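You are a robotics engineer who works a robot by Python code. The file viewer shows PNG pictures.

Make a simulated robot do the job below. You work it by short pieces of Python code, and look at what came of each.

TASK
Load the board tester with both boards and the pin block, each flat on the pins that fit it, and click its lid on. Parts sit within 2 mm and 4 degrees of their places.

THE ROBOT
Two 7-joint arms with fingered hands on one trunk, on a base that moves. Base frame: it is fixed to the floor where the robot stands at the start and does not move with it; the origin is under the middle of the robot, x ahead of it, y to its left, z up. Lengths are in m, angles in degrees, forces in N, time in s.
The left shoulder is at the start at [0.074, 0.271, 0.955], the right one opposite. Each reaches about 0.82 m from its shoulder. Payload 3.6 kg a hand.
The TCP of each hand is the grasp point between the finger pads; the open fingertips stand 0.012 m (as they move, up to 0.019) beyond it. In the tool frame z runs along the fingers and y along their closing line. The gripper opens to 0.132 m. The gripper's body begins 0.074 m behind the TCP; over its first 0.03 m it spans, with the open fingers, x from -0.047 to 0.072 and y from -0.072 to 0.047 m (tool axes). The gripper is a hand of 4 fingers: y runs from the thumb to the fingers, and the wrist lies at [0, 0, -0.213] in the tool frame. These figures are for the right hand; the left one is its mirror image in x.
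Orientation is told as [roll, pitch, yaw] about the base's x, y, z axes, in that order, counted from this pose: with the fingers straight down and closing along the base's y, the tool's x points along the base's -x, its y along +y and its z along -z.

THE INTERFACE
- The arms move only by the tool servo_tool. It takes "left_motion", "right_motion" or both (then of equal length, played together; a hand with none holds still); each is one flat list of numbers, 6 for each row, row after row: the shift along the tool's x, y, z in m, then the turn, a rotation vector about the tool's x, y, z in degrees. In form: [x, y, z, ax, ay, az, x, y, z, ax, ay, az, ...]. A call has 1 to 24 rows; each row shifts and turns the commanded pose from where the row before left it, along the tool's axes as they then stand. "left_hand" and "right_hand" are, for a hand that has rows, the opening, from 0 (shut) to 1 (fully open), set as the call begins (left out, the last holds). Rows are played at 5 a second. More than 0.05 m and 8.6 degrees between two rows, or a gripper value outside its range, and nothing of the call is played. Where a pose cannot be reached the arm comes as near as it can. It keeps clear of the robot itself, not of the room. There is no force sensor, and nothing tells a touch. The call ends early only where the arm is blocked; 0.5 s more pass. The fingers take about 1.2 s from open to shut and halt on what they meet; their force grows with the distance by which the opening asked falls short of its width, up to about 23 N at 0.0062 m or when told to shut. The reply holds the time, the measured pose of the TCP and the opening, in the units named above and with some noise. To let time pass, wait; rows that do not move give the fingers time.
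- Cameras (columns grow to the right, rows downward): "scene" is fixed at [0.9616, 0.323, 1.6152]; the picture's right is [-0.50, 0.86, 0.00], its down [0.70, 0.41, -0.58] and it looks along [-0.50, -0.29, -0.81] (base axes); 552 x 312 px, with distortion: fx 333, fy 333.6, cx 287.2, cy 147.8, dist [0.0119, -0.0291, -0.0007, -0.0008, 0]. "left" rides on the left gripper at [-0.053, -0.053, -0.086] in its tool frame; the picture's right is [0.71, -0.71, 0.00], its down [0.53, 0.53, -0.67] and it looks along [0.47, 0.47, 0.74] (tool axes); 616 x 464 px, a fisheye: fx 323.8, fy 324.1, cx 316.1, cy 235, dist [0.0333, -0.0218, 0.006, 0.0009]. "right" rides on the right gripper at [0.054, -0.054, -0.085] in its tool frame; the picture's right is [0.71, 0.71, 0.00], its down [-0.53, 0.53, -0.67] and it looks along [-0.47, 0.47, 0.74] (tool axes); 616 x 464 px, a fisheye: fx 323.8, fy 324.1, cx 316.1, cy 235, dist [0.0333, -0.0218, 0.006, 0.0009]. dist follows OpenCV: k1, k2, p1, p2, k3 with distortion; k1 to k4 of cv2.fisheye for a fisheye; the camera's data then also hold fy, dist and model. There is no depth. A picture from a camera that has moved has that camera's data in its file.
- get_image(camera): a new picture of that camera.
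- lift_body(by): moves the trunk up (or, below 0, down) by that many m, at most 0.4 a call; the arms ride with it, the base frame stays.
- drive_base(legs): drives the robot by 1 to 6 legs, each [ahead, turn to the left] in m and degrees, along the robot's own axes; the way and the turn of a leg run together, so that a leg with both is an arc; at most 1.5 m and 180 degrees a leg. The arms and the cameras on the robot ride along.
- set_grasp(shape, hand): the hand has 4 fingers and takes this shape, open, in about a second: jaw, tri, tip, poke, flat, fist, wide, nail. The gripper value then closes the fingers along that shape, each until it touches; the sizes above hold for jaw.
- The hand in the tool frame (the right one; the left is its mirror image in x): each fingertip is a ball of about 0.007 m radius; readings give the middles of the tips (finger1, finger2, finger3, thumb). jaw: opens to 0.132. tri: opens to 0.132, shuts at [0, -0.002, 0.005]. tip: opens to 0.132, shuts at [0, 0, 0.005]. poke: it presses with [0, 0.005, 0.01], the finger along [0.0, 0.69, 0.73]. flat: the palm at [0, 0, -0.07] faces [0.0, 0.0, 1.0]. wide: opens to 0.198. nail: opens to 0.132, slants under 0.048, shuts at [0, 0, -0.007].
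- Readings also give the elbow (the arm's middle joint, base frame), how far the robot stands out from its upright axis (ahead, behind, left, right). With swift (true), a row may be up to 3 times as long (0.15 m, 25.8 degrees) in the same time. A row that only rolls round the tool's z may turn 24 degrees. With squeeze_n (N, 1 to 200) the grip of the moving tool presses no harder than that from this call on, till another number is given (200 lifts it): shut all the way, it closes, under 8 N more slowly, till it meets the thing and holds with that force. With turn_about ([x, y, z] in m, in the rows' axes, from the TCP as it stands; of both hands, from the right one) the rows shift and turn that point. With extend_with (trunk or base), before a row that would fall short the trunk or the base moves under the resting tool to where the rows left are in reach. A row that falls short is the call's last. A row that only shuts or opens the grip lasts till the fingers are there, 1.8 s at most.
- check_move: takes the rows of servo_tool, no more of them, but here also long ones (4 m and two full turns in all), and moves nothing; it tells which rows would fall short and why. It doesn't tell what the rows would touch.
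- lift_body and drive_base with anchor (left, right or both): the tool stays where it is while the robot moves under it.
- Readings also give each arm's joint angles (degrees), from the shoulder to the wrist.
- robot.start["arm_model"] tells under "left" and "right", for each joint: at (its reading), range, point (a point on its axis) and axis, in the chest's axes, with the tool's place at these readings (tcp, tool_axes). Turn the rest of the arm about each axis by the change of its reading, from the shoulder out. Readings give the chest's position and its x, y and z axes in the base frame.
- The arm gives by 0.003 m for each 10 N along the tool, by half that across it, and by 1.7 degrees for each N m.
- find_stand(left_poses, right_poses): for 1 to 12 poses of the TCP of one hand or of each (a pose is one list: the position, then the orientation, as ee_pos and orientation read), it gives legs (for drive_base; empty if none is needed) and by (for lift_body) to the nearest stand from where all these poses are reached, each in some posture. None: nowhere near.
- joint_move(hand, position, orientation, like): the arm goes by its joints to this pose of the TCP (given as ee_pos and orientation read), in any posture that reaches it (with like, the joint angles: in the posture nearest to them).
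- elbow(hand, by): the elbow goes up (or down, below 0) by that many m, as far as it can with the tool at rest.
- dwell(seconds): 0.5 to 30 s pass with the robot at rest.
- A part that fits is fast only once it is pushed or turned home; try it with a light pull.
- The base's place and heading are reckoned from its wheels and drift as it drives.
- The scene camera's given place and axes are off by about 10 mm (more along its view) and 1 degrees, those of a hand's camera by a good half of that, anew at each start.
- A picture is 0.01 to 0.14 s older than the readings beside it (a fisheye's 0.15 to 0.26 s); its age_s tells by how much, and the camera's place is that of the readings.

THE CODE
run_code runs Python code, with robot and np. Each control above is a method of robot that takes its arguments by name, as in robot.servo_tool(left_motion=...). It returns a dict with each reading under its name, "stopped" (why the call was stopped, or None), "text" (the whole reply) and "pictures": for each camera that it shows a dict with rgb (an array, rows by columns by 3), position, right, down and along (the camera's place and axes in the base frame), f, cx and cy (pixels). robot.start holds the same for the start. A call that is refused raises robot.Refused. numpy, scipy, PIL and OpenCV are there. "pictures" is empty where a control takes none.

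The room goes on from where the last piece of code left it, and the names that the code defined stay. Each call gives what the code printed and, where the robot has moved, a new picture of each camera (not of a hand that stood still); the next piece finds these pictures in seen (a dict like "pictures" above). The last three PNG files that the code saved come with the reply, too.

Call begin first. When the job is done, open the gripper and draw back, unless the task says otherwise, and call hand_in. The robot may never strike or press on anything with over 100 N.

Request:
begin()

```text
The code runs in /workdir/runs/start0.
time: 0.0
left_ee_pos: [0.4653, 0.3062, 1.117]
left_orientation: [0.0, 0.1, 0.0]
left_finger_gap: 0.1318
left_shape: jaw
left_fingertips: [[-0.073, -0.0009, 0.0052], [-0.0001, 0.0725, 0.0049], [0.073, 0.0004, 0.0053], [-0.0001, -0.0735, 0.0049]]
left_joint angles: [155.2, 63.0, -113.9, 62.5, -46.7, 115.2, -62.1]
left_elbow: [0.232, 0.4045, 1.1906]
right_ee_pos: [0.4017, -0.1188, 1.152]
right_orientation: [0.1, 0.1, 0.1]
right_finger_gap: 0.1318
right_shape: jaw
right_fingertips: [[0.0707, 0.0007, 0.0055], [0.0002, 0.0724, 0.005], [-0.0717, -0.0004, 0.0043], [0.0001, -0.0727, 0.0046]]
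right_joint angles: [159.2, 44.7, -102.0, 60.6, -35.3, 115.3, 142.3]
right_elbow: [0.2374, -0.3045, 1.2232]
trunk travel left (down, up): [-0.2, 0.476]
robot x, y, heading: [-0.001, -0.0019, 0.2]
stands out: [0.546, 0.25, 0.481, 0.381]
chest position: [0.0403, 0.0007, 0.9235]
chest axes: [[0.982, -0.0001, -0.1889], [0.0001, 1.0, 0.0], [0.1889, 0.0, 0.982]]
at 0 s; pictures: scene, right, left
```

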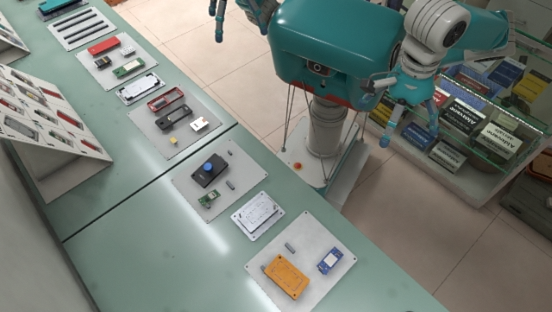

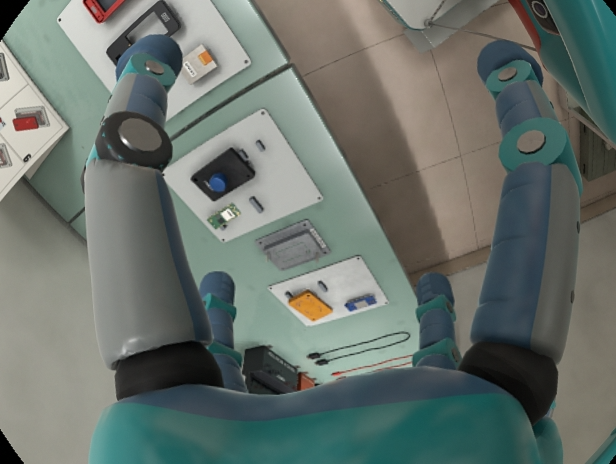

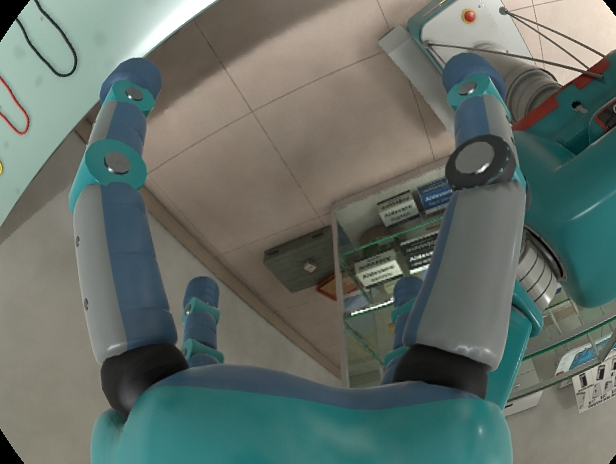

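```python
from PIL import Image
import cv2, json
S=robot.start
print(S.keys())
for k,p in S['pictures'].items():
    print(k,{a:(b if a!='rgb' else b.shape) for a,b in p.items()})
def save(p,name,box=None,s=3):
    im=Image.fromarray(p['rgb'] if isinstance(p,dict) else p)
    if box: im=im.crop(box)
    im=im.resize((int(im.width*s),int(im.height*s)),Image.LANCZOS)
    im.save(name)
save(S['pictures']['scene'],'a.png',None,3)
save(S['pictures']['scene'],'b.png',(150,120,380,312),6)
save(S['pictures']['right'],'c.png',(140,90,420,350),5)
print(S['arm_model'])
```

```text
dict_keys(['stopped', 'text', 'time', 'left_ee_pos', 'left_orientation', 'left_finger_gap', 'left_shape', 'left_fingertips', 'left_joint angles', 'left_elbow', 'right_ee_pos', 'right_orientation', 'right_finger_gap', 'right_shape', 'right_fingertips', 'right_joint angles', 'right_elbow', 'trunk travel left (down, up)', 'robot x, y, heading', 'stands out', 'chest position', 'chest axes', 'pictures', 'arm_model'])
scene {'position': array([0.9616, 0.323 , 1.6152]), 'right': array([-0.5019,  0.8649,  0.    ]), 'down': array([ 0.7036,  0.4083, -0.5816]), 'along': array([-0.503 , -0.2919, -0.8135]), 'f': 333.0, 'cx': 287.2, 'cy': 147.8, 'fy': 333.6, 'dist': array([ 0.0119, -0.0291, -0.0007, -0.0008,  0.    ]), 'model': 'radial', 'age_s': 0.048, 'rgb': (312, 552, 3)}
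right {'position': array([ 0.3479, -0.1719,  1.2366]), 'right': array([-0.7069,  0.7073, -0.0008]), 'down': array([0.5263, 0.5266, 0.6676]), 'along': array([ 0.4727,  0.4715, -0.7445]), 'f': 323.8, 'cx': 316.1, 'cy': 235.0, 'fy': 324.1, 'dist': array([ 0.0333, -0.0218,  0.006 ,  0.0009]), 'model': 'fisheye', 'age_s': 0.168, 'rgb': (464, 616, 3)}
left {'position': array([0.5189, 0.2535, 1.2026]), 'right': array([-0.7065, -0.7077,  0.0009]), 'down': array([-0.526 ,  0.5259,  0.6685]), 'along': array([-0.4736,  0.4718, -0.7437]), 'f': 323.8, 'cx': 316.1, 'cy': 235.0, 'fy': 324.1, 'dist': array([ 0.0333, -0.0218,  0.006 ,  0.0009]), 'model': 'fisheye', 'age_s': 0.175, 'rgb': (464, 616, 3)}
{'left': {'at': [155.2, 62.96, -113.94, 62.53, -46.68, 115.24, -62.14], 'range': [[-66.0, 170.0], [-23.0, 147.0], [-147.0, 147.0], [2.0, 144.0], [-164.0, 164.0], [-115.0, 115.0], [-172.0, 172.0]], 'point': [[0.0188, 0.2146, 0.0014], [0.0272, 0.2713, 0.038], [0.0546, 0.3178, 0.1145], [0.137, 0.405, 0.2993], [0.2009, 0.3889, 0.37], [0.339, 0.3062, 0.4816], [0.3494, 0.3062, 0.4276]], 'axis': [[0.0003, -0.9553, -0.2955], [-0.9082, -0.124, 0.3998], [-0.2918, -0.4974, -0.817], [0.7082, 0.4618, -0.5341], [-0.705, 0.4221, -0.5699], [0.4584, 0.8844, 0.088], [-0.1889, 0.0002, 0.982]], 'slides': [False, False, False, False, False, False, False], 'tcp': [0.3792, 0.3061, 0.2725], 'tool_axes': [[-0.982, -0.0005, -0.1889], [-0.0005, 1.0, -0.0003], [0.1889, -0.0002, -0.982]]}, 'right': {'at': [159.21, 44.74, -101.98, 60.62, -35.26, 115.25, 142.26], 'range': [[-66.0, 170.0], [-23.0, 147.0], [-147.0, 147.0], [2.0, 144.0], [-164.0, 164.0], [-115.0, 115.0], [-172.0, 172.0]], 'point': [[0.0188, -0.2146, 0.0013], [0.0259, -0.2711, 0.0385], [0.0553, -0.2896, 0.1255], [0.1342, -0.3054, 0.3306], [0.1798, -0.2579,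 0.4013], [0.2704, -0.1178, 0.5039], [0.2808, -0.1178, 0.4498]], 'axis': [[-0.0003, -0.9553, 0.2955], [0.9352, -0.1049, -0.3382], [0.3138, -0.197, 0.9288], [-0.8808, 0.3049, 0.3622], [0.4629, 0.7152, 0.5236], [-0.7766, 0.612, -0.1493], [0.1889, 0.0001, -0.982]], 'slides': [False, False, False, False, False, False, False], 'tcp': [0.3106, -0.1178, 0.2948], 'tool_axes': [[-0.982, 0.0, -0.1889], [0.0, 1.0, 0.0001], [0.1889, 0.0001, -0.982]]}}
at 0 s; pictures: a.png, b.png, c.png
```

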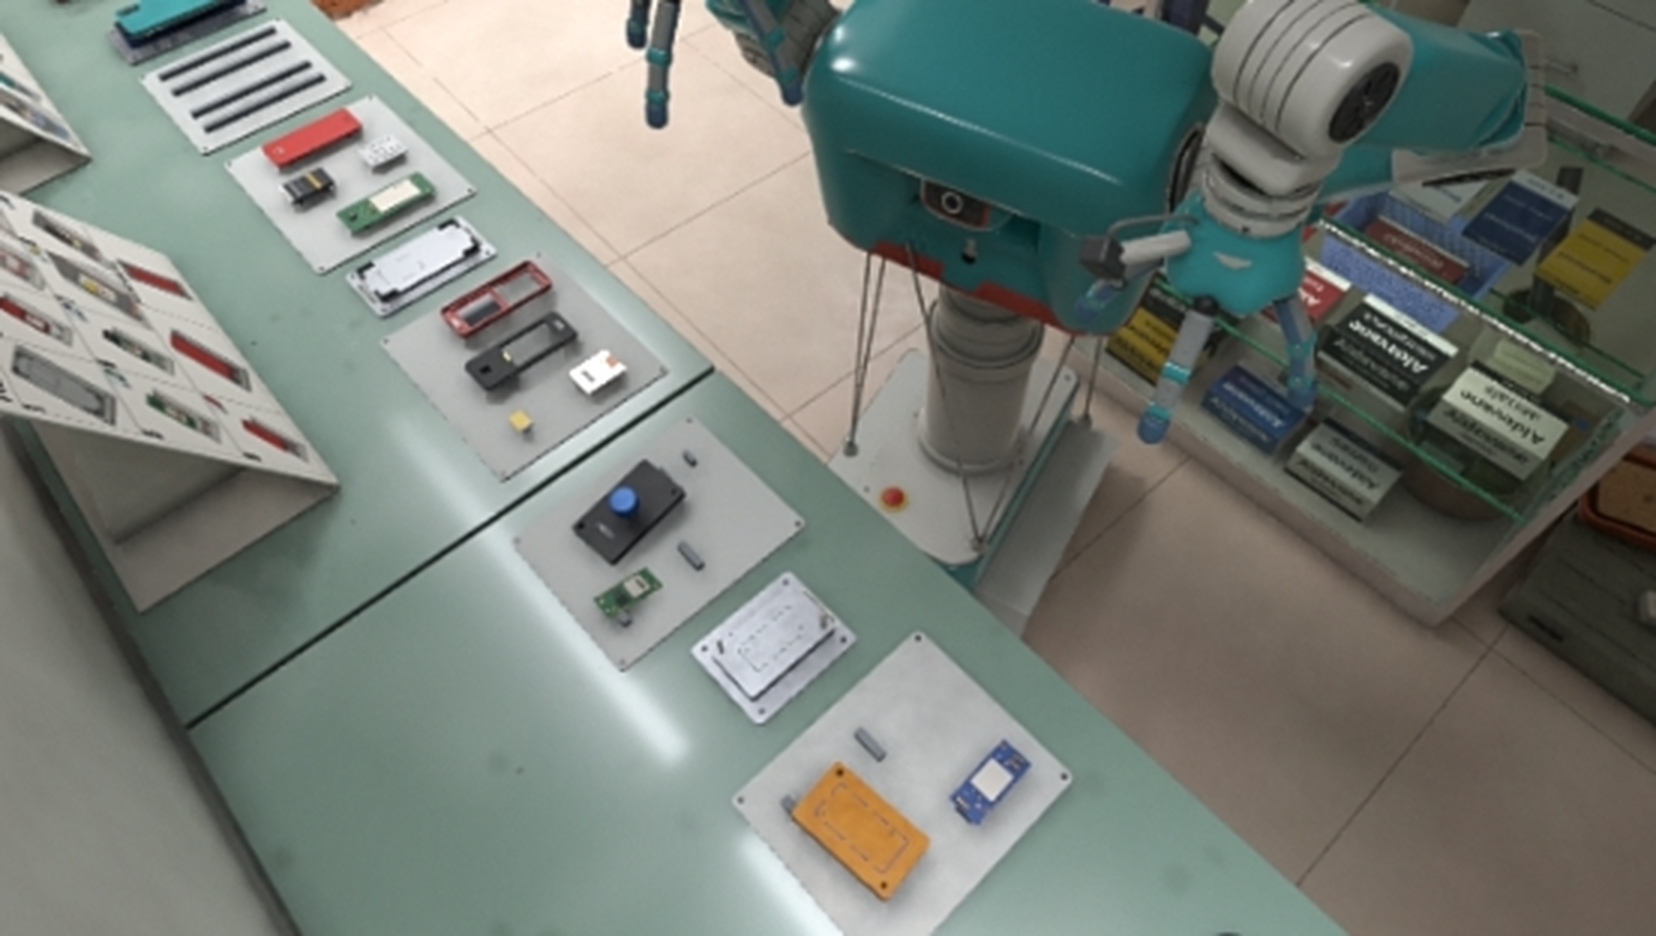

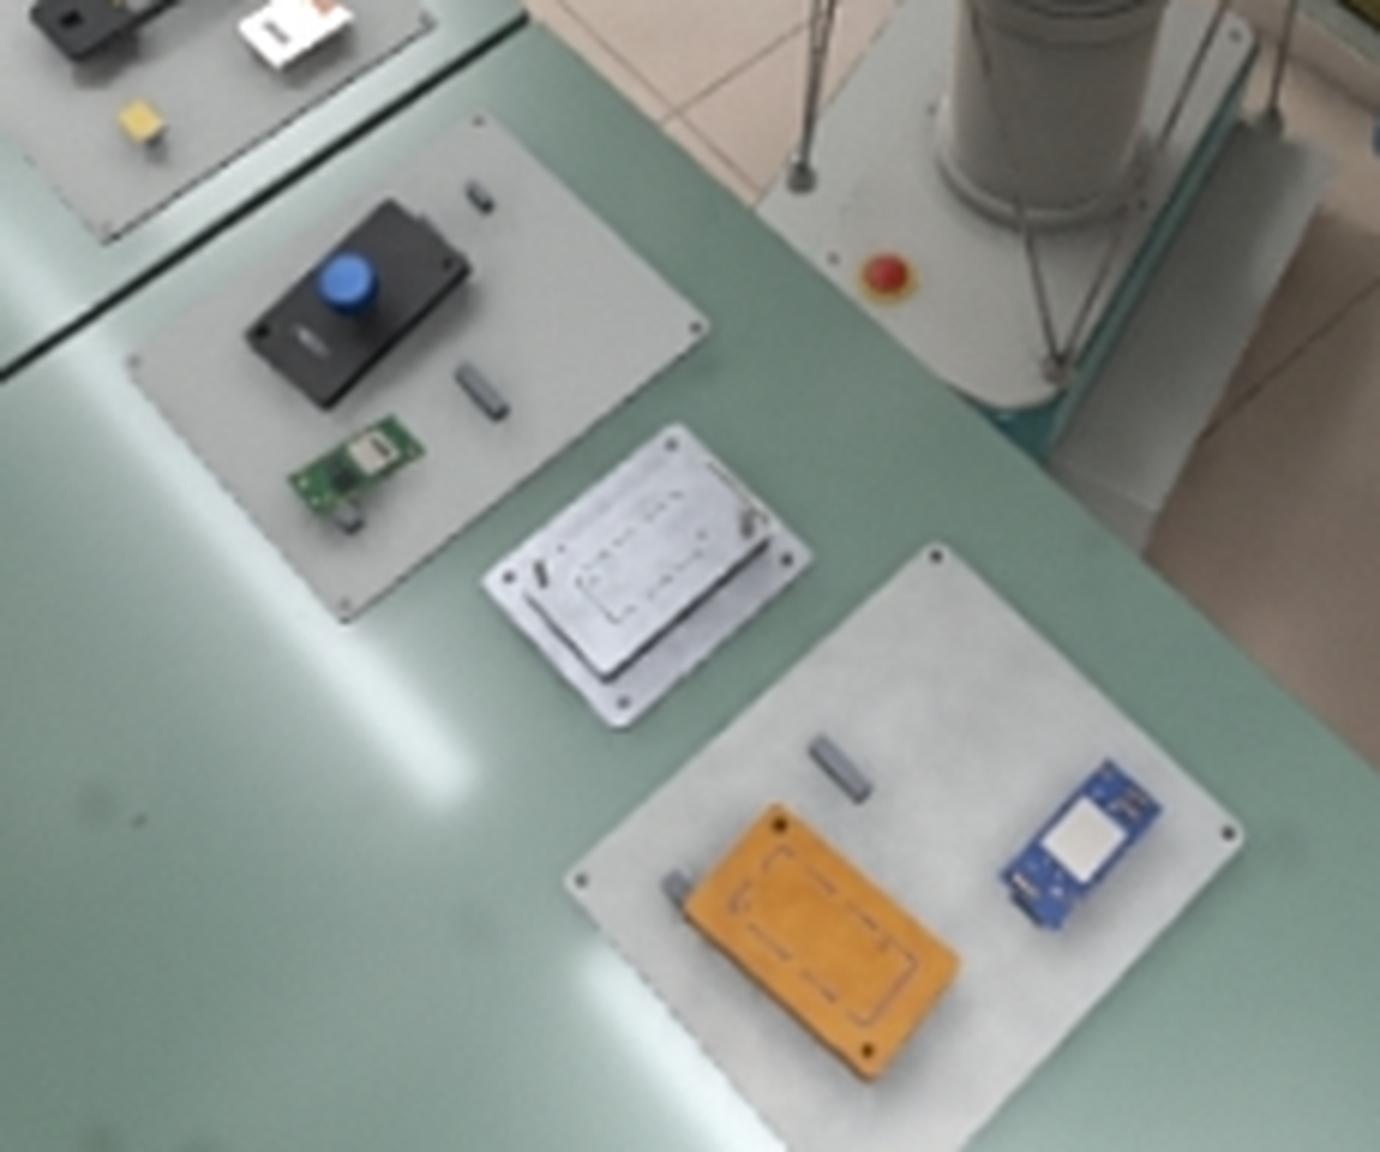

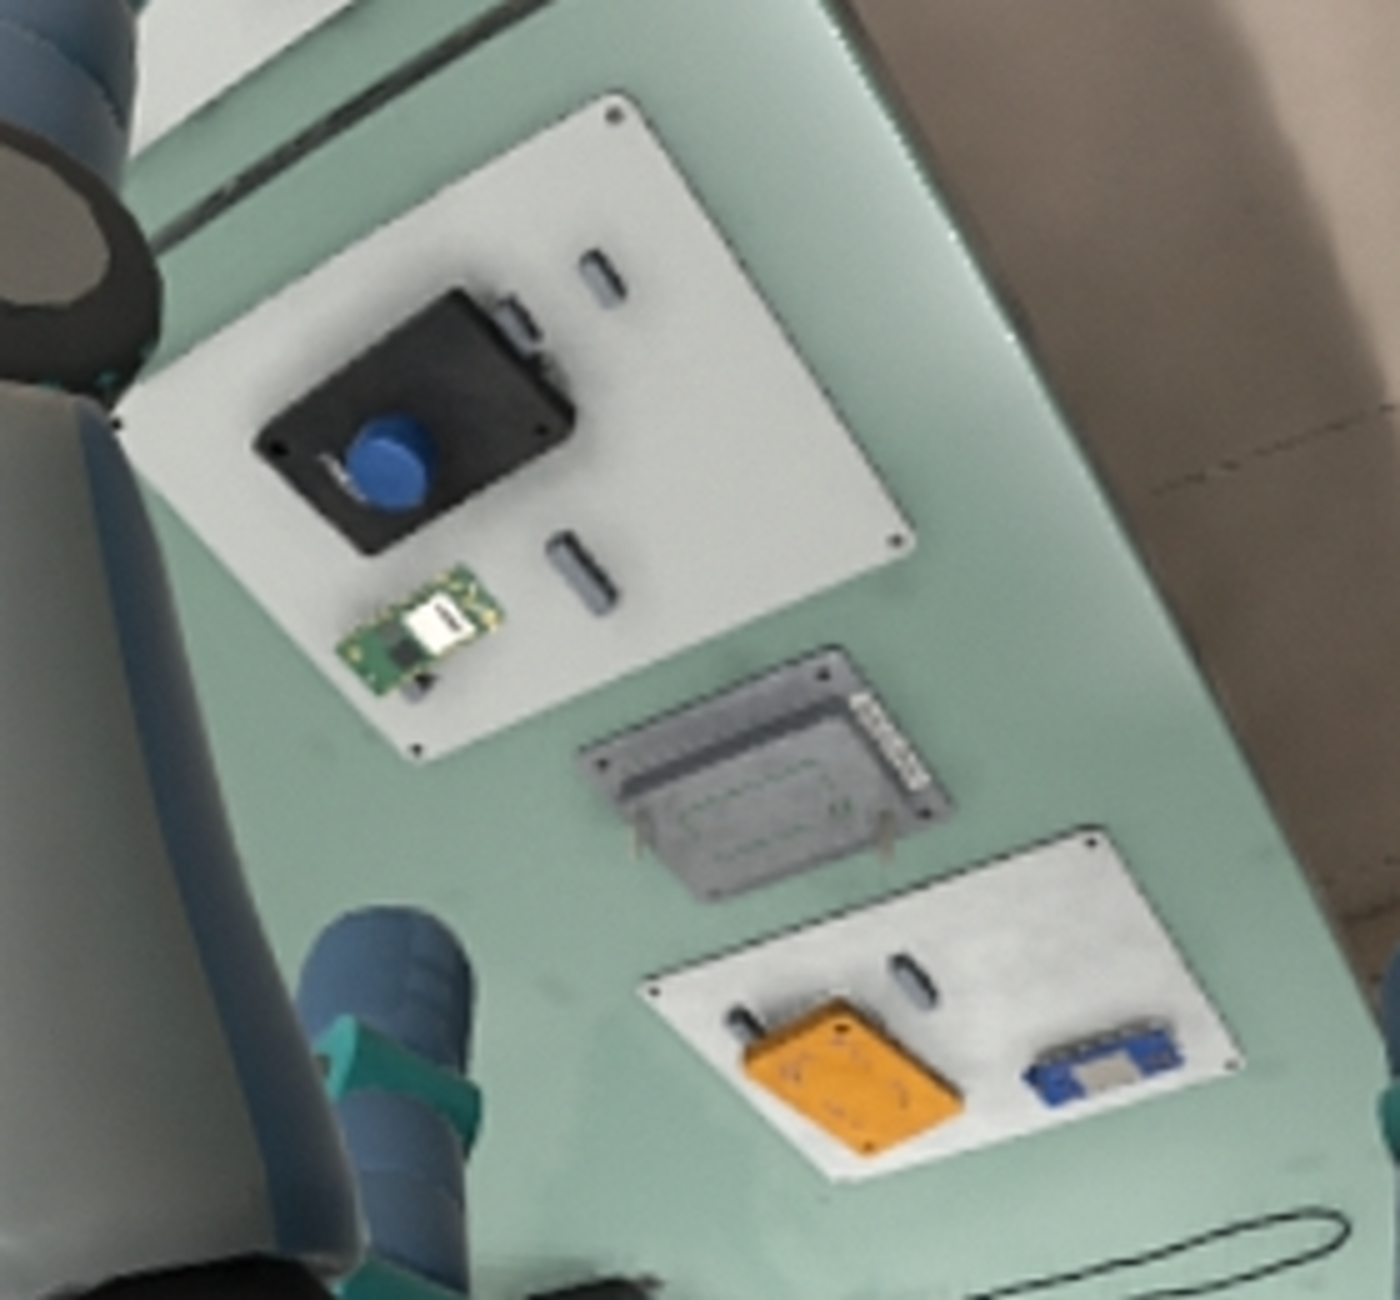

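```python
from scipy.spatial.transform import Rotation as Rot
from scipy.optimize import least_squares
np.set_printoptions(precision=4,suppress=True,linewidth=150)
def camR(p): return np.array([p['right'],p['down'],p['along']]).T
def orth(R):
    u,s,vt=np.linalg.svd(R); return u@vt
def Kof(p): return np.array([[p['f'],0,p['cx']],[0,p['fy'],p['cy']],[0,0,1.]])
def undist(p,uv):
    uv=np.array(uv,float).reshape(-1,1,2)
    if p['model']=='fisheye':
        x=(uv[:,0,0]-p['cx'])/p['f']; y=(uv[:,0,1]-p['cy'])/p['fy']
        rd=np.hypot(x,y); th=rd.copy(); k=p['dist']
        for _ in range(20):
            t2=th*th
            f=th*(1+k[0]*t2+k[1]*t2**2+k[2]*t2**3+k[3]*t2**4)-rd
            df=1+3*k[0]*t2+5*k[1]*t2**2+7*k[2]*t2**3+9*k[3]*t2**4
            th=th-f/df
        s=np.sin(th)/np.maximum(rd,1e-12)
        return np.c_[x*s,y*s,np.cos(th)]
    n=cv2.undistortPoints(uv,Kof(p),np.array(p['dist'],float))[:,0]
    d=np.c_[n,np.ones(len(n))]
    return d/np.linalg.norm(d,axis=1)[:,None]
def ray(p,uv): return undist(p,uv)@orth(camR(p)).T
def projc(p,c):
    c=np.atleast_2d(c)
    if p['model']=='fisheye':
        r=np.hypot(c[:,0],c[:,1]); th=np.arctan2(r,c[:,2]); k=p['dist']; t2=th*th
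        rd=th*(1+k[0]*t2+k[1]*t2**2+k[2]*t2**3+k[3]*t2**4)
        s=rd/np.maximum(r,1e-12)
        return np.c_[p['cx']+p['f']*c[:,0]*s,p['cy']+p['fy']*c[:,1]*s]
    x=c[:,0]/c[:,2]; y=c[:,1]/c[:,2]; k=p['dist']; r2=x*x+y*y
    g=1+k[0]*r2+k[1]*r2**2+k[4]*r2**3
    xd=x*g+2*k[2]*x*y+k[3]*(r2+2*x*x); yd=y*g+k[2]*(r2+2*y*y)+2*k[3]*x*y
    return np.c_[p['cx']+p['f']*xd,p['cy']+p['fy']*yd]
def proj(p,X): return projc(p,(np.atleast_2d(X)-p['position'])@orth(camR(p)))
def onz(p,uv,z):
    d=ray(p,uv); t=(z-p['position'][2])/d[:,2]
    return p['position']+d*t[:,None]
def tri(obs):
    A=np.zeros((3,3));b=np.zeros(3);L=[]
    for p,uv in obs:
        d=ray(p,uv)[0];M=np.eye(3)-np.outer(d,d);A+=M;b+=M@p['position'];L.append((M,p['position']))
    X=np.linalg.solve(A,b)
    return X,[round(float(np.linalg.norm(M@(X-o))),4) for M,o in L]
ps=S['pictures']['scene'];pr=S['pictures']['right']
b=lambda x,y:(150+x/6-0.5,120+y/6-0.5)
c=lambda x,y:(140+x/5-0.5,90+y/5-0.5)
for n,u,v in [('trayR1',(478,121),(615,115)),('trayR2',(696,327),(896,541)),('trayR3',(345,604),(416,749)),('trayR4',(134,361),(117,424)),
 ('t1',(672,443),(823,674)),('t2',(786,559),(926,812)),('t3',(509,577),(602,764)),('L1',(936,555),(1091,842)),('L2',(1228,833),(1231,1065)),('L3',(581,880),(654,990)),
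 ('knob',(347,277),(385,470)),('or1',(779,824),(841,1028)),('or2',(867,1050),(868,1147)),('green',(372,450),(440,625)),('blue',(1083,838),(1108,1075))]:
    print(n,*tri([(ps,b(*u)),(pr,c(*v))]))
save(ps,'a.png',(0,0,240,220),6)
```

```text
trayR1 [ 0.5189 -0.1228  0.8094] [0.012, 0.012]
trayR2 [0.5654 0.0352 0.811 ] [0.0112, 0.0112]
trayR3 [ 0.7587 -0.0218  0.8065] [0.0103, 0.0103]
trayR4 [ 0.7135 -0.1803  0.8052] [0.0107, 0.0107]
t1 [0.6226 0.0579 0.8102] [0.0107, 0.0107]
t2 [0.6443 0.131  0.8097] [0.0109, 0.0109]
t3 [0.7128 0.0318 0.8079] [0.0104, 0.0104]
L1 [0.6099 0.1859 0.8108] [0.0106, 0.0106]
L2 [0.657  0.3432 0.8103] [0.0097, 0.0097]
L3 [0.8031 0.1304 0.806 ] [0.0102, 0.0102]
knob [ 0.6399 -0.1059  0.8389] [0.0103, 0.0103]
or1 [0.7485 0.1891 0.8225] [0.01, 0.01]
or2 [0.8039 0.26   0.823 ] [0.0096, 0.0096]
green [ 0.6964 -0.0523  0.8155] [0.0111, 0.0111]
blue [0.6916 0.295  0.8216] [0.0104, 0.0104]
at 0 s; pictures: a.png
```

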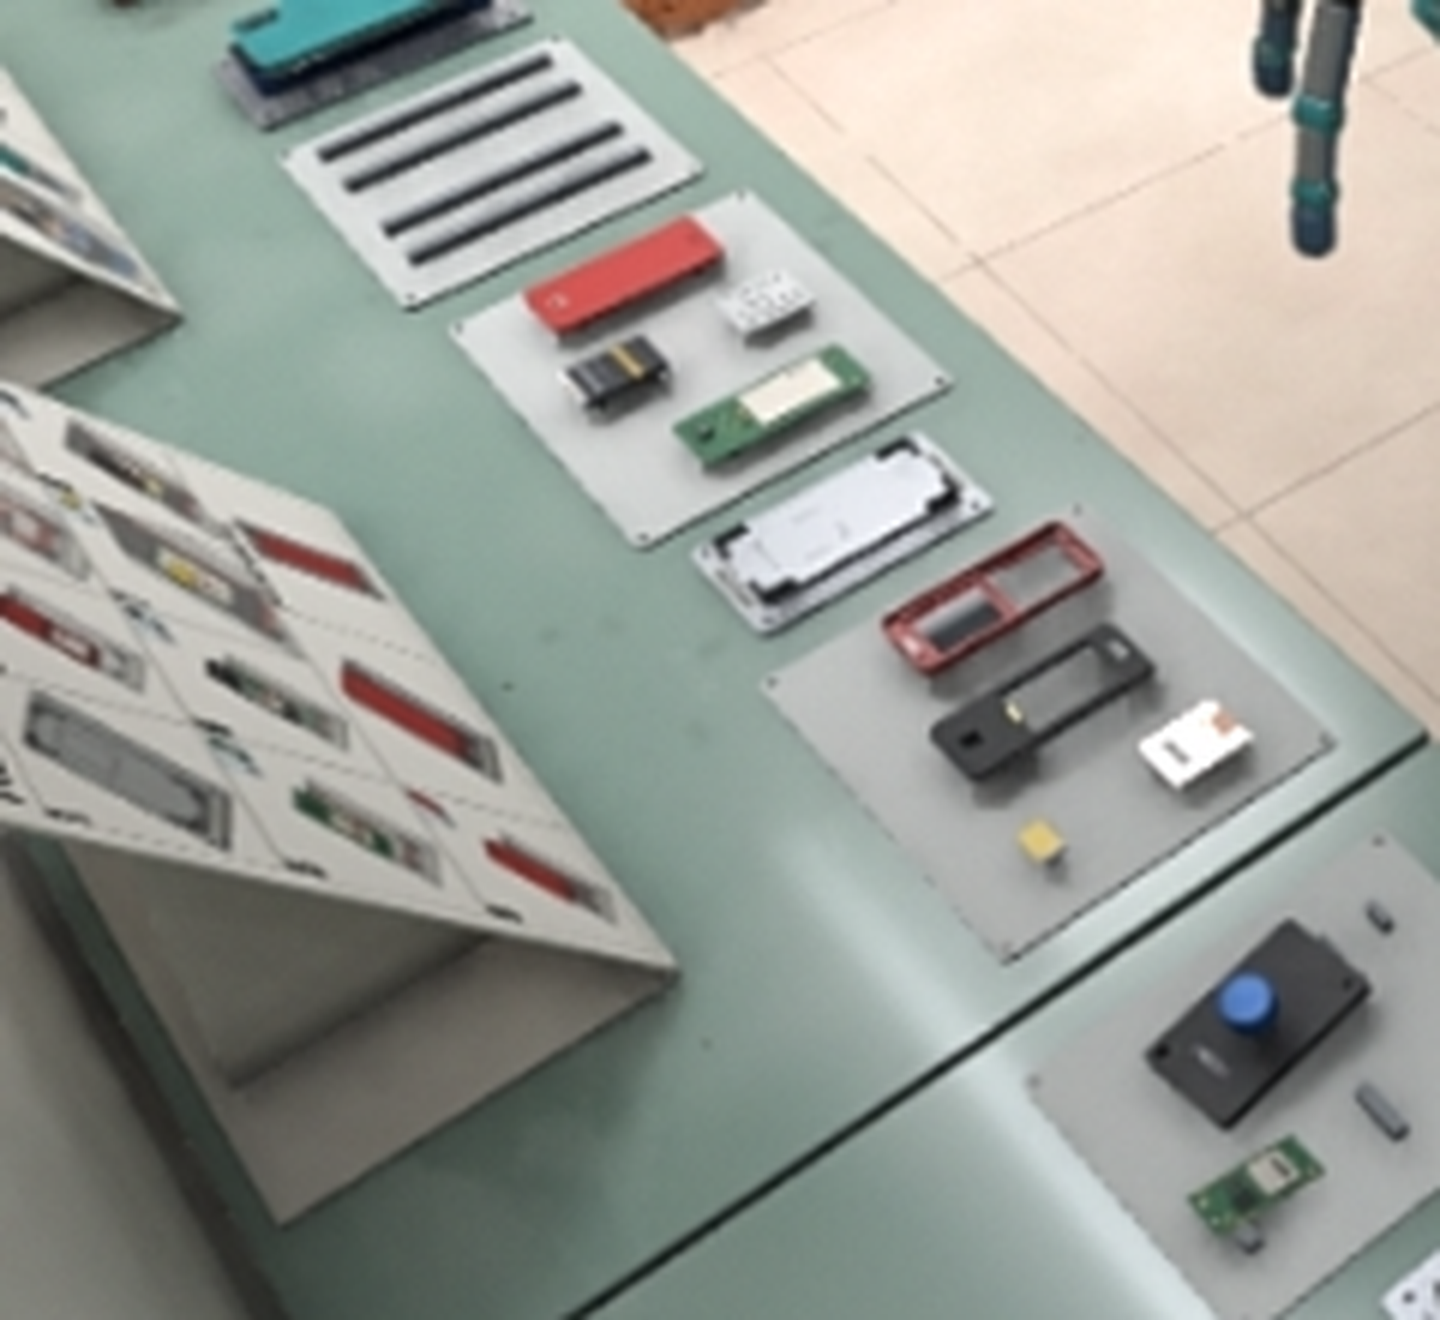

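```python
print('edge',onz(ps,[(712/3,370/3),(1020/3,635/3),(1345/3,933/3),(500/3,160/3)],0.805))
print('base floor-ish',onz(ps,[(830/3,465/3),(965/3,565/3),(1075/3,370/3),(910/3,350/3)],0.25))
P=[[0.696,-0.052,0.82],[0.64,-0.106,0.84],[0.776,0.225,0.82],[0.69,0.295,0.82],[0.68,0.08,0.82],[0.68,0.08,0.95]]
for yaw in (-16,74,-106):
  for h in ('left','right'):
    r=robot.find_stand(**{h+'_poses':[p+[0,0,yaw] for p in P]})
    print(yaw,h,r['text'])
r=robot.find_stand(left_poses=[p+[0,0,-16] for p in P[2:]],right_poses=[p+[0,0,-16] for p in P[:2]+P[4:]]);print(r['text'])
```

```text
edge [[ 0.4577 -0.1513  0.805 ]
 [ 0.5692  0.2559  0.805 ]
 [ 0.6657  0.5651  0.805 ]
 [ 0.312  -0.5748  0.805 ]]
base floor-ish [[ 0.1816 -0.1901  0.25  ]
 [ 0.2367  0.0872  0.25  ]
 [-0.2104  0.0802  0.25  ]
 [-0.1047 -0.195   0.25  ]]
-16 left legs: [[0.0, -18.4], [0.2372, 0.0], [0.0, 18.4]]
by: 0.0
-16 right legs: [[0.0, 36.9], [0.375, 0.0], [0.0, -36.9]]
by: 0.0
74 left legs: [[0.0, -18.4], [0.2372, 0.0], [0.0, 18.4]]
by: 0.0
74 right legs: [[0.0, 36.9], [0.375, 0.0], [0.0, -36.9]]
by: 0.0
-106 left legs: [[0.0, -18.4], [0.2372, 0.0], [0.0, 18.4]]
by: 0.0
-106 right legs: [[0.0, 36.9], [0.375, 0.0], [0.0, -36.9]]
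by: 0.0
legs: [[0.0, 14.0], [0.3092, 0.0], [0.0, -14.0]]
by: 0.1
at 0 s; pictures: scene
```

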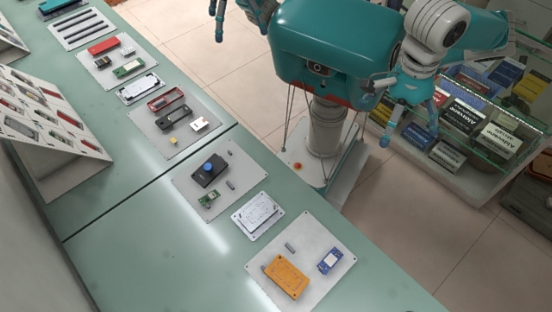

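```python
print('cabinet',onz(ps,[(1440/3,625/3),(1100/3,385/3),(1500/3,610/3)],0.0))
r=robot.drive_base(legs=[[0,62],[0.225,0],[0,-77.7]])
print(r['text'])
```

```text
cabinet [[-0.2087  0.8216  0.    ]
 [-0.4137  0.0965  0.    ]
 [-0.2923  0.9087  0.    ]]
time: 8.5
left_ee_pos: [0.6383, 0.3972, 1.1171]
left_orientation: [0.0, 0.1, -15.1]
left_finger_gap: 0.1318
left_shape: jaw
left_fingertips: [[-0.073, -0.0009, 0.0052], [-0.0001, 0.0725, 0.0049], [0.073, 0.0004, 0.0053], [-0.0001, -0.0735, 0.0049]]
left_joint angles: [155.0, 62.9, -113.7, 62.5, -46.8, 115.3, -62.0]
left_elbow: [0.4384, 0.5541, 1.1931]
right_ee_pos: [0.4649, 0.0042, 1.1514]
right_orientation: [0.0, 0.1, -15.1]
right_finger_gap: 0.1318
right_shape: jaw
right_fingertips: [[0.0707, 0.0007, 0.0055], [0.0002, 0.0724, 0.005], [-0.0717, -0.0004, 0.0043], [0.0001, -0.0727, 0.0046]]
right_joint angles: [159.2, 44.9, -101.9, 60.8, -35.3, 115.3, 142.3]
right_elbow: [0.254, -0.137, 1.2202]
trunk travel left (down, up): [-0.2, 0.476]
robot x, y, heading: [0.1112, 0.2236, -15.3]
stands out: [0.546, 0.252, 0.481, 0.382]
chest position: [0.1476, 0.2122, 0.9218]
chest axes: [[0.9479, -0.2564, -0.1889], [0.2611, 0.9653, 0.0], [0.1823, -0.0493, 0.982]]
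at 9 s; pictures: scene, right, left
```

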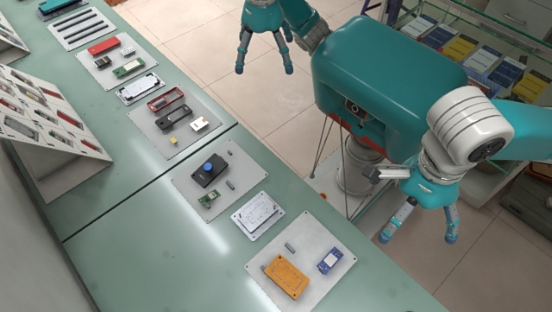

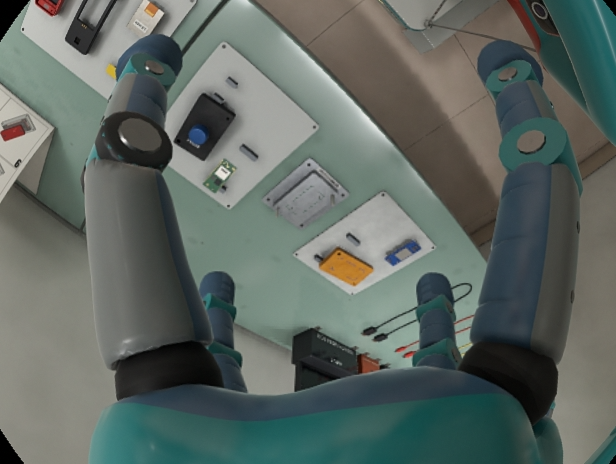

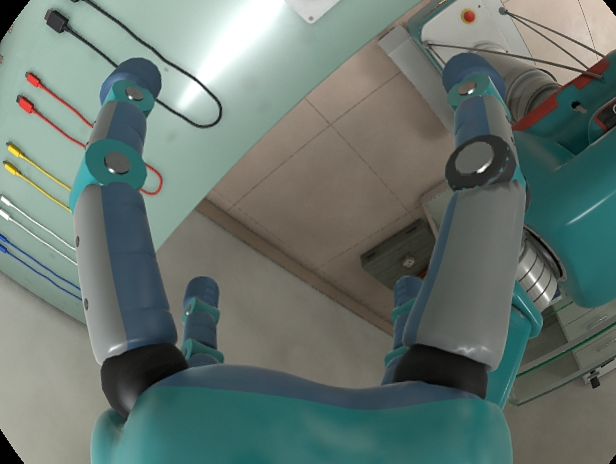

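```python
r=robot.lift_body(by=0.15,anchor='both'); print(r['text'])
r=robot.drive_base(legs=[[0.14,0]])
print(r['text'])
```

```text
time: 11.5
left_ee_pos: [0.6382, 0.3963, 1.1151]
left_orientation: [0.0, 0.2, -15.2]
left_finger_gap: 0.1318
left_shape: jaw
left_fingertips: [[-0.073, -0.0009, 0.0052], [-0.0001, 0.0725, 0.0049], [0.073, 0.0004, 0.0053], [-0.0001, -0.0735, 0.0049]]
left_joint angles: [139.1, 68.9, -118.9, 87.6, -49.2, 90.6, -56.5]
left_elbow: [0.429, 0.5972, 1.3054]
right_ee_pos: [0.466, 0.0031, 1.151]
right_orientation: [0.0, 0.1, -15.2]
right_finger_gap: 0.1318
right_shape: jaw
right_fingertips: [[0.0707, 0.0007, 0.0055], [0.0002, 0.0724, 0.005], [-0.0717, -0.0004, 0.0043], [0.0001, -0.0727, 0.0046]]
right_joint angles: [144.3, 50.9, -106.8, 90.2, -38.9, 88.9, 147.1]
right_elbow: [0.2389, -0.1757, 1.3493]
trunk travel left (down, up): [-0.35, 0.326]
robot x, y, heading: [0.1112, 0.2237, -15.4]
stands out: [0.546, 0.254, 0.525, 0.424]
chest position: [0.1231, 0.2202, 1.0718]
chest axes: [[0.9631, -0.2615, -0.064], [0.2621, 0.9651, 0.0], [0.0617, -0.0167, 0.998]]
time: 13.4
left_ee_pos: [0.7708, 0.3609, 1.1155]
left_orientation: [0.0, 0.1, -15.0]
left_finger_gap: 0.1318
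left_shape: jaw
left_fingertips: [[-0.073, -0.0009, 0.0052], [-0.0001, 0.0725, 0.0049], [0.073, 0.0004, 0.0053], [-0.0001, -0.0735, 0.0049]]
left_joint angles: [139.1, 68.7, -118.8, 87.3, -49.2, 90.7, -56.5]
left_elbow: [0.5618, 0.5631, 1.3067]
right_ee_pos: [0.5992, -0.0316, 1.1518]
right_orientation: [0.0, 0.1, -15.0]
right_finger_gap: 0.1318
right_shape: jaw
right_fingertips: [[0.0707, 0.0007, 0.0055], [0.0002, 0.0724, 0.005], [-0.0717, -0.0004, 0.0043], [0.0001, -0.0727, 0.0046]]
right_joint angles: [144.4, 51.0, -106.8, 90.3, -38.9, 88.9, 147.2]
right_elbow: [0.3739, -0.2088, 1.3489]
trunk travel left (down, up): [-0.349, 0.326]
robot x, y, heading: [0.2409, 0.1845, -14.9]
stands out: [0.546, 0.256, 0.524, 0.424]
chest position: [0.2558, 0.1828, 1.0723]
chest axes: [[0.9638, -0.259, -0.0637], [0.2595, 0.9657, 0.0], [0.0615, -0.0165, 0.998]]
at 13 s; pictures: scene, right, left
```

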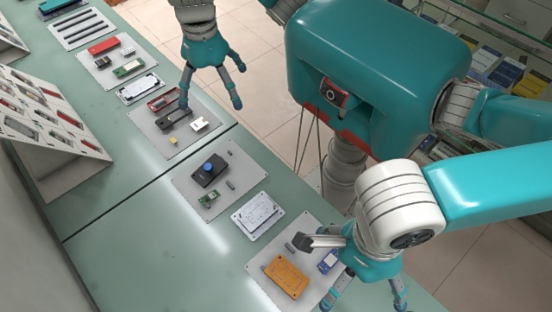

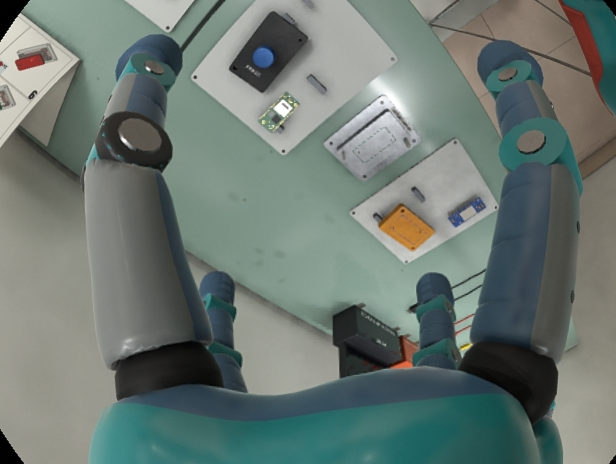

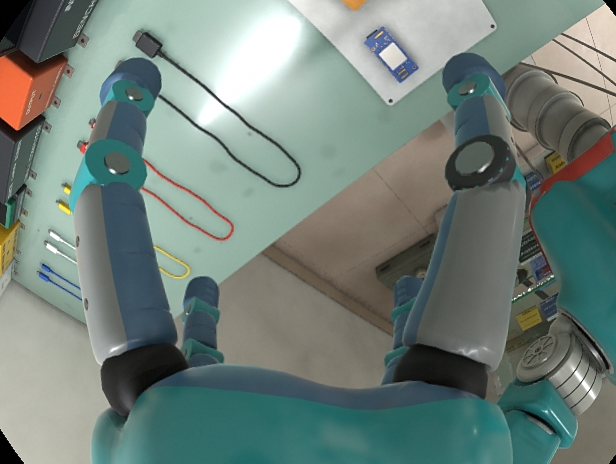

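```python
R0=np.diag([-1.,1,-1])
def Rof(o): return Rot.from_euler('xyz',o,degrees=True).as_matrix()@R0
def Oof(R): return Rot.from_matrix(R@R0).as_euler('xyz',degrees=True)
last={'r':r}
def pose(h,r=None):
    r=r or last['r']; return np.array(r[h+'_ee_pos']),Rof(r[h+'_orientation'])
def rows_between(p0,Ra,p1,Rb,step=0.03,ang=7,n=None):
    rv=Rot.from_matrix(Ra.T@Rb).as_rotvec()
    if n is None: n=max(1,int(np.ceil(np.linalg.norm(p1-p0)/step)),int(np.ceil(np.degrees(np.linalg.norm(rv))/ang)))
    out=[];R=Ra.copy()
    for i in range(n):
        out.append(list(R.T@(p1-p0)/n)+list(np.degrees(rv/n)))
        R=R@Rot.from_rotvec(rv/n).as_matrix()
    return out
def brief(r,h):
    print(h,'t',r['time'],'pos',r[h+'_ee_pos'],'ori',r[h+'_orientation'],'gap',r[h+'_finger_gap'],'q',r[h+'_joint angles'],'stop',r['stopped'])
def play(h,rows,hand=None,quiet=False,**kw):
    for i in range(0,len(rows),24):
        a={h+'_motion':[float(x) for row in rows[i:i+24] for x in row]}
        if hand is not None: a[h+'_hand']=float(hand)
        r=robot.servo_tool(**a,**kw); last['r']=r
        if r['stopped']: print(r['text']); break
    if not quiet: brief(r,h)
    return r
def goto(h,p,o,step=0.03,ang=7,hand=None,quiet=False,**kw):
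    p0,Ra=pose(h); Rb=Rof(o) if np.ndim(o)==1 else o
    return play(h,rows_between(p0,Ra,np.array(p,float),Rb,step,ang),hand,quiet,**kw)
def check(h,p,o):
    p0,Ra=pose(h); Rb=Rof(o) if np.ndim(o)==1 else o
    rows=rows_between(p0,Ra,np.array(p,float),Rb,0.05,15)
    return robot.check_move(**{h+'_motion':[float(x) for row in rows for x in row]})['text']
V={}
def snap(cam,name=None,wait=0.5):
    if wait: last['r']=robot.dwell(seconds=wait)
    r=robot.get_image(camera=cam); p=r['pictures'][cam]; p=dict(p)
    p['reply']={k:v for k,v in r.items() if k not in('pictures',)}; p['cam']=cam; p['prev']={k:v for k,v in last['r'].items() if k!='pictures'}
    if name: V[name]=p
    return p
r=goto('right',[0.67,0.07,0.93],[0,0,-15])
p=snap('right','t0'); print(p['reply'])
save(p,'a.png',None,2.5)
```

```text
right t 15.8 pos [0.6684, 0.0698, 0.9301] ori [0.0, 0.1, -15.1] gap 0.1318 q [126.5, 25.4, -111.4, 86.5, -48.8, 62.5, 157.2] stop None
{'stopped': None, 'text': 'taken', 'taken': ''}
at 16 s; pictures: scene, right, a.png
```

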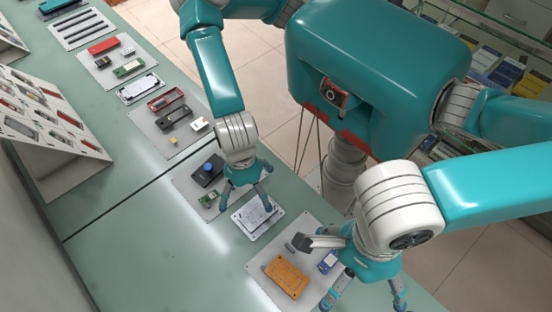

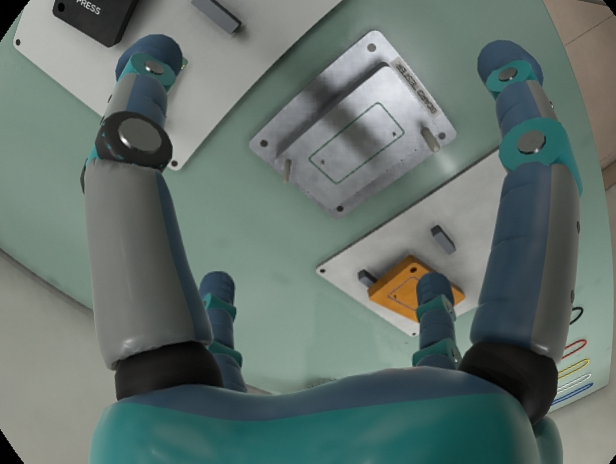

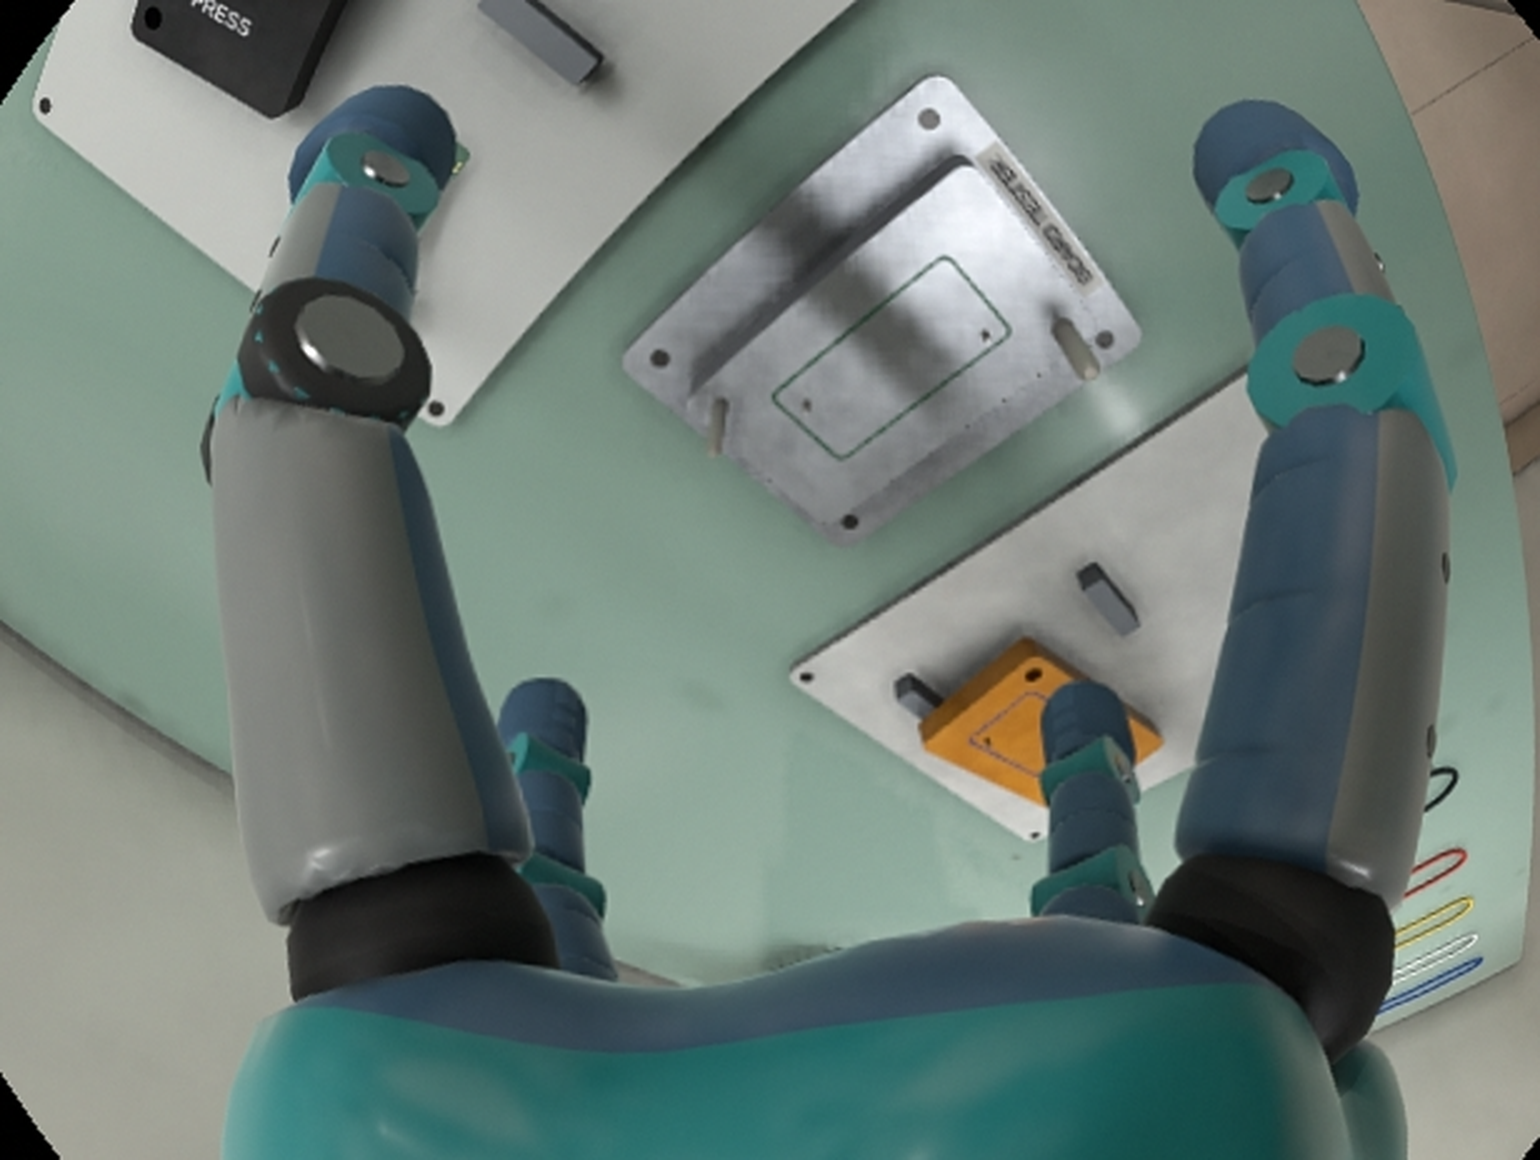

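```python
print(check('right',[0.67,0.09,0.90],[0,0,45]))
print(check('right',[0.67,0.09,0.90],[0,0,-75]))
r=goto('right',[0.68,0.10,0.89],[0,0,-15])
p=snap('right','t1'); save(p,'a.png',(170,0,480,260),4.5)
for i in range(5):
    r=robot.dwell(seconds=0.5); print(r['right_ee_pos'],r['right_orientation'],r['right_joint angles'],r['chest position'],r['robot x, y, heading'])
    q=robot.get_image(camera='right')['pictures']['right']; print(q['position'],q['along'],q['right'])
```

```text
every row is in reach
right fingertips at the last pose, as now bent (base frame): [[0.62, 0.039, 0.898], [0.62, 0.141, 0.898], [0.722, 0.141, 0.898], [0.723, 0.038, 0.898]]
right hand would fall short: row 3, 4 (row 3: the arm would meet the robot's body; short by 0.004 m and 7.0 degrees; another posture of the arm reaches the last pose; with extend_with the robot looks for a place from which the rows are in reach)
right fingertips at the last pose, as now bent (base frame): [[0.652, 0.159, 0.898], [0.741, 0.108, 0.898], [0.69, 0.02, 0.898], [0.601, 0.071, 0.898]]
right t 17.8 pos [0.6805, 0.1003, 0.8944] ori [0.0, 0.1, -15.1] gap 0.1318 q [123.3, 17.8, -111.7, 80.0, -49.5, 60.9, 158.3] stop None
[0.6807, 0.1002, 0.8944] [0.0, 0.1, -15.1] [123.3, 17.8, -111.7, 80.0, -49.5, 60.9, 158.2] [0.2557, 0.1829, 1.0723] [0.2407, 0.1846, -15.0]
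[0.615  0.0621 0.9794] [ 0.5775  0.3326 -0.7455] [-0.4979  0.8672  0.0011]
[0.6806, 0.1002, 0.8943] [0.0, 0.1, -15.1] [123.3, 17.8, -111.7, 80.0, -49.5, 60.9, 158.2] [0.2557, 0.1829, 1.0723] [0.2407, 0.1846, -15.0]
[0.615  0.0621 0.9794] [ 0.5774  0.3326 -0.7456] [-0.498   0.8672  0.0011]
[0.6806, 0.1002, 0.8943] [0.0, 0.1, -15.1] [123.3, 17.8, -111.7, 80.0, -49.5, 60.9, 158.2] [0.2557, 0.1829, 1.0723] [0.2407, 0.1846, -15.0]
[0.615  0.0621 0.9794] [ 0.5774  0.3326 -0.7456] [-0.4979  0.8672  0.0011]
[0.6806, 0.1002, 0.8944] [0.0, 0.1, -15.1] [123.3, 17.8, -111.7, 80.0, -49.5, 60.9, 158.2] [0.2557, 0.1829, 1.0723] [0.2407, 0.1846, -15.0]
[0.615  0.0621 0.9794] [ 0.5774  0.3325 -0.7456] [-0.4979  0.8672  0.0011]
[0.6806, 0.1002, 0.8944] [0.0, 0.1, -15.1] [123.3, 17.8, -111.7, 80.0, -49.5, 60.9, 158.2] [0.2557, 0.1829, 1.0723] [0.2407, 0.1846, -15.0]
[0.615  0.0621 0.9794] [ 0.5775  0.3325 -0.7456] [-0.4979  0.8672  0.0011]
at 21 s; pictures: scene, right, a.png
```

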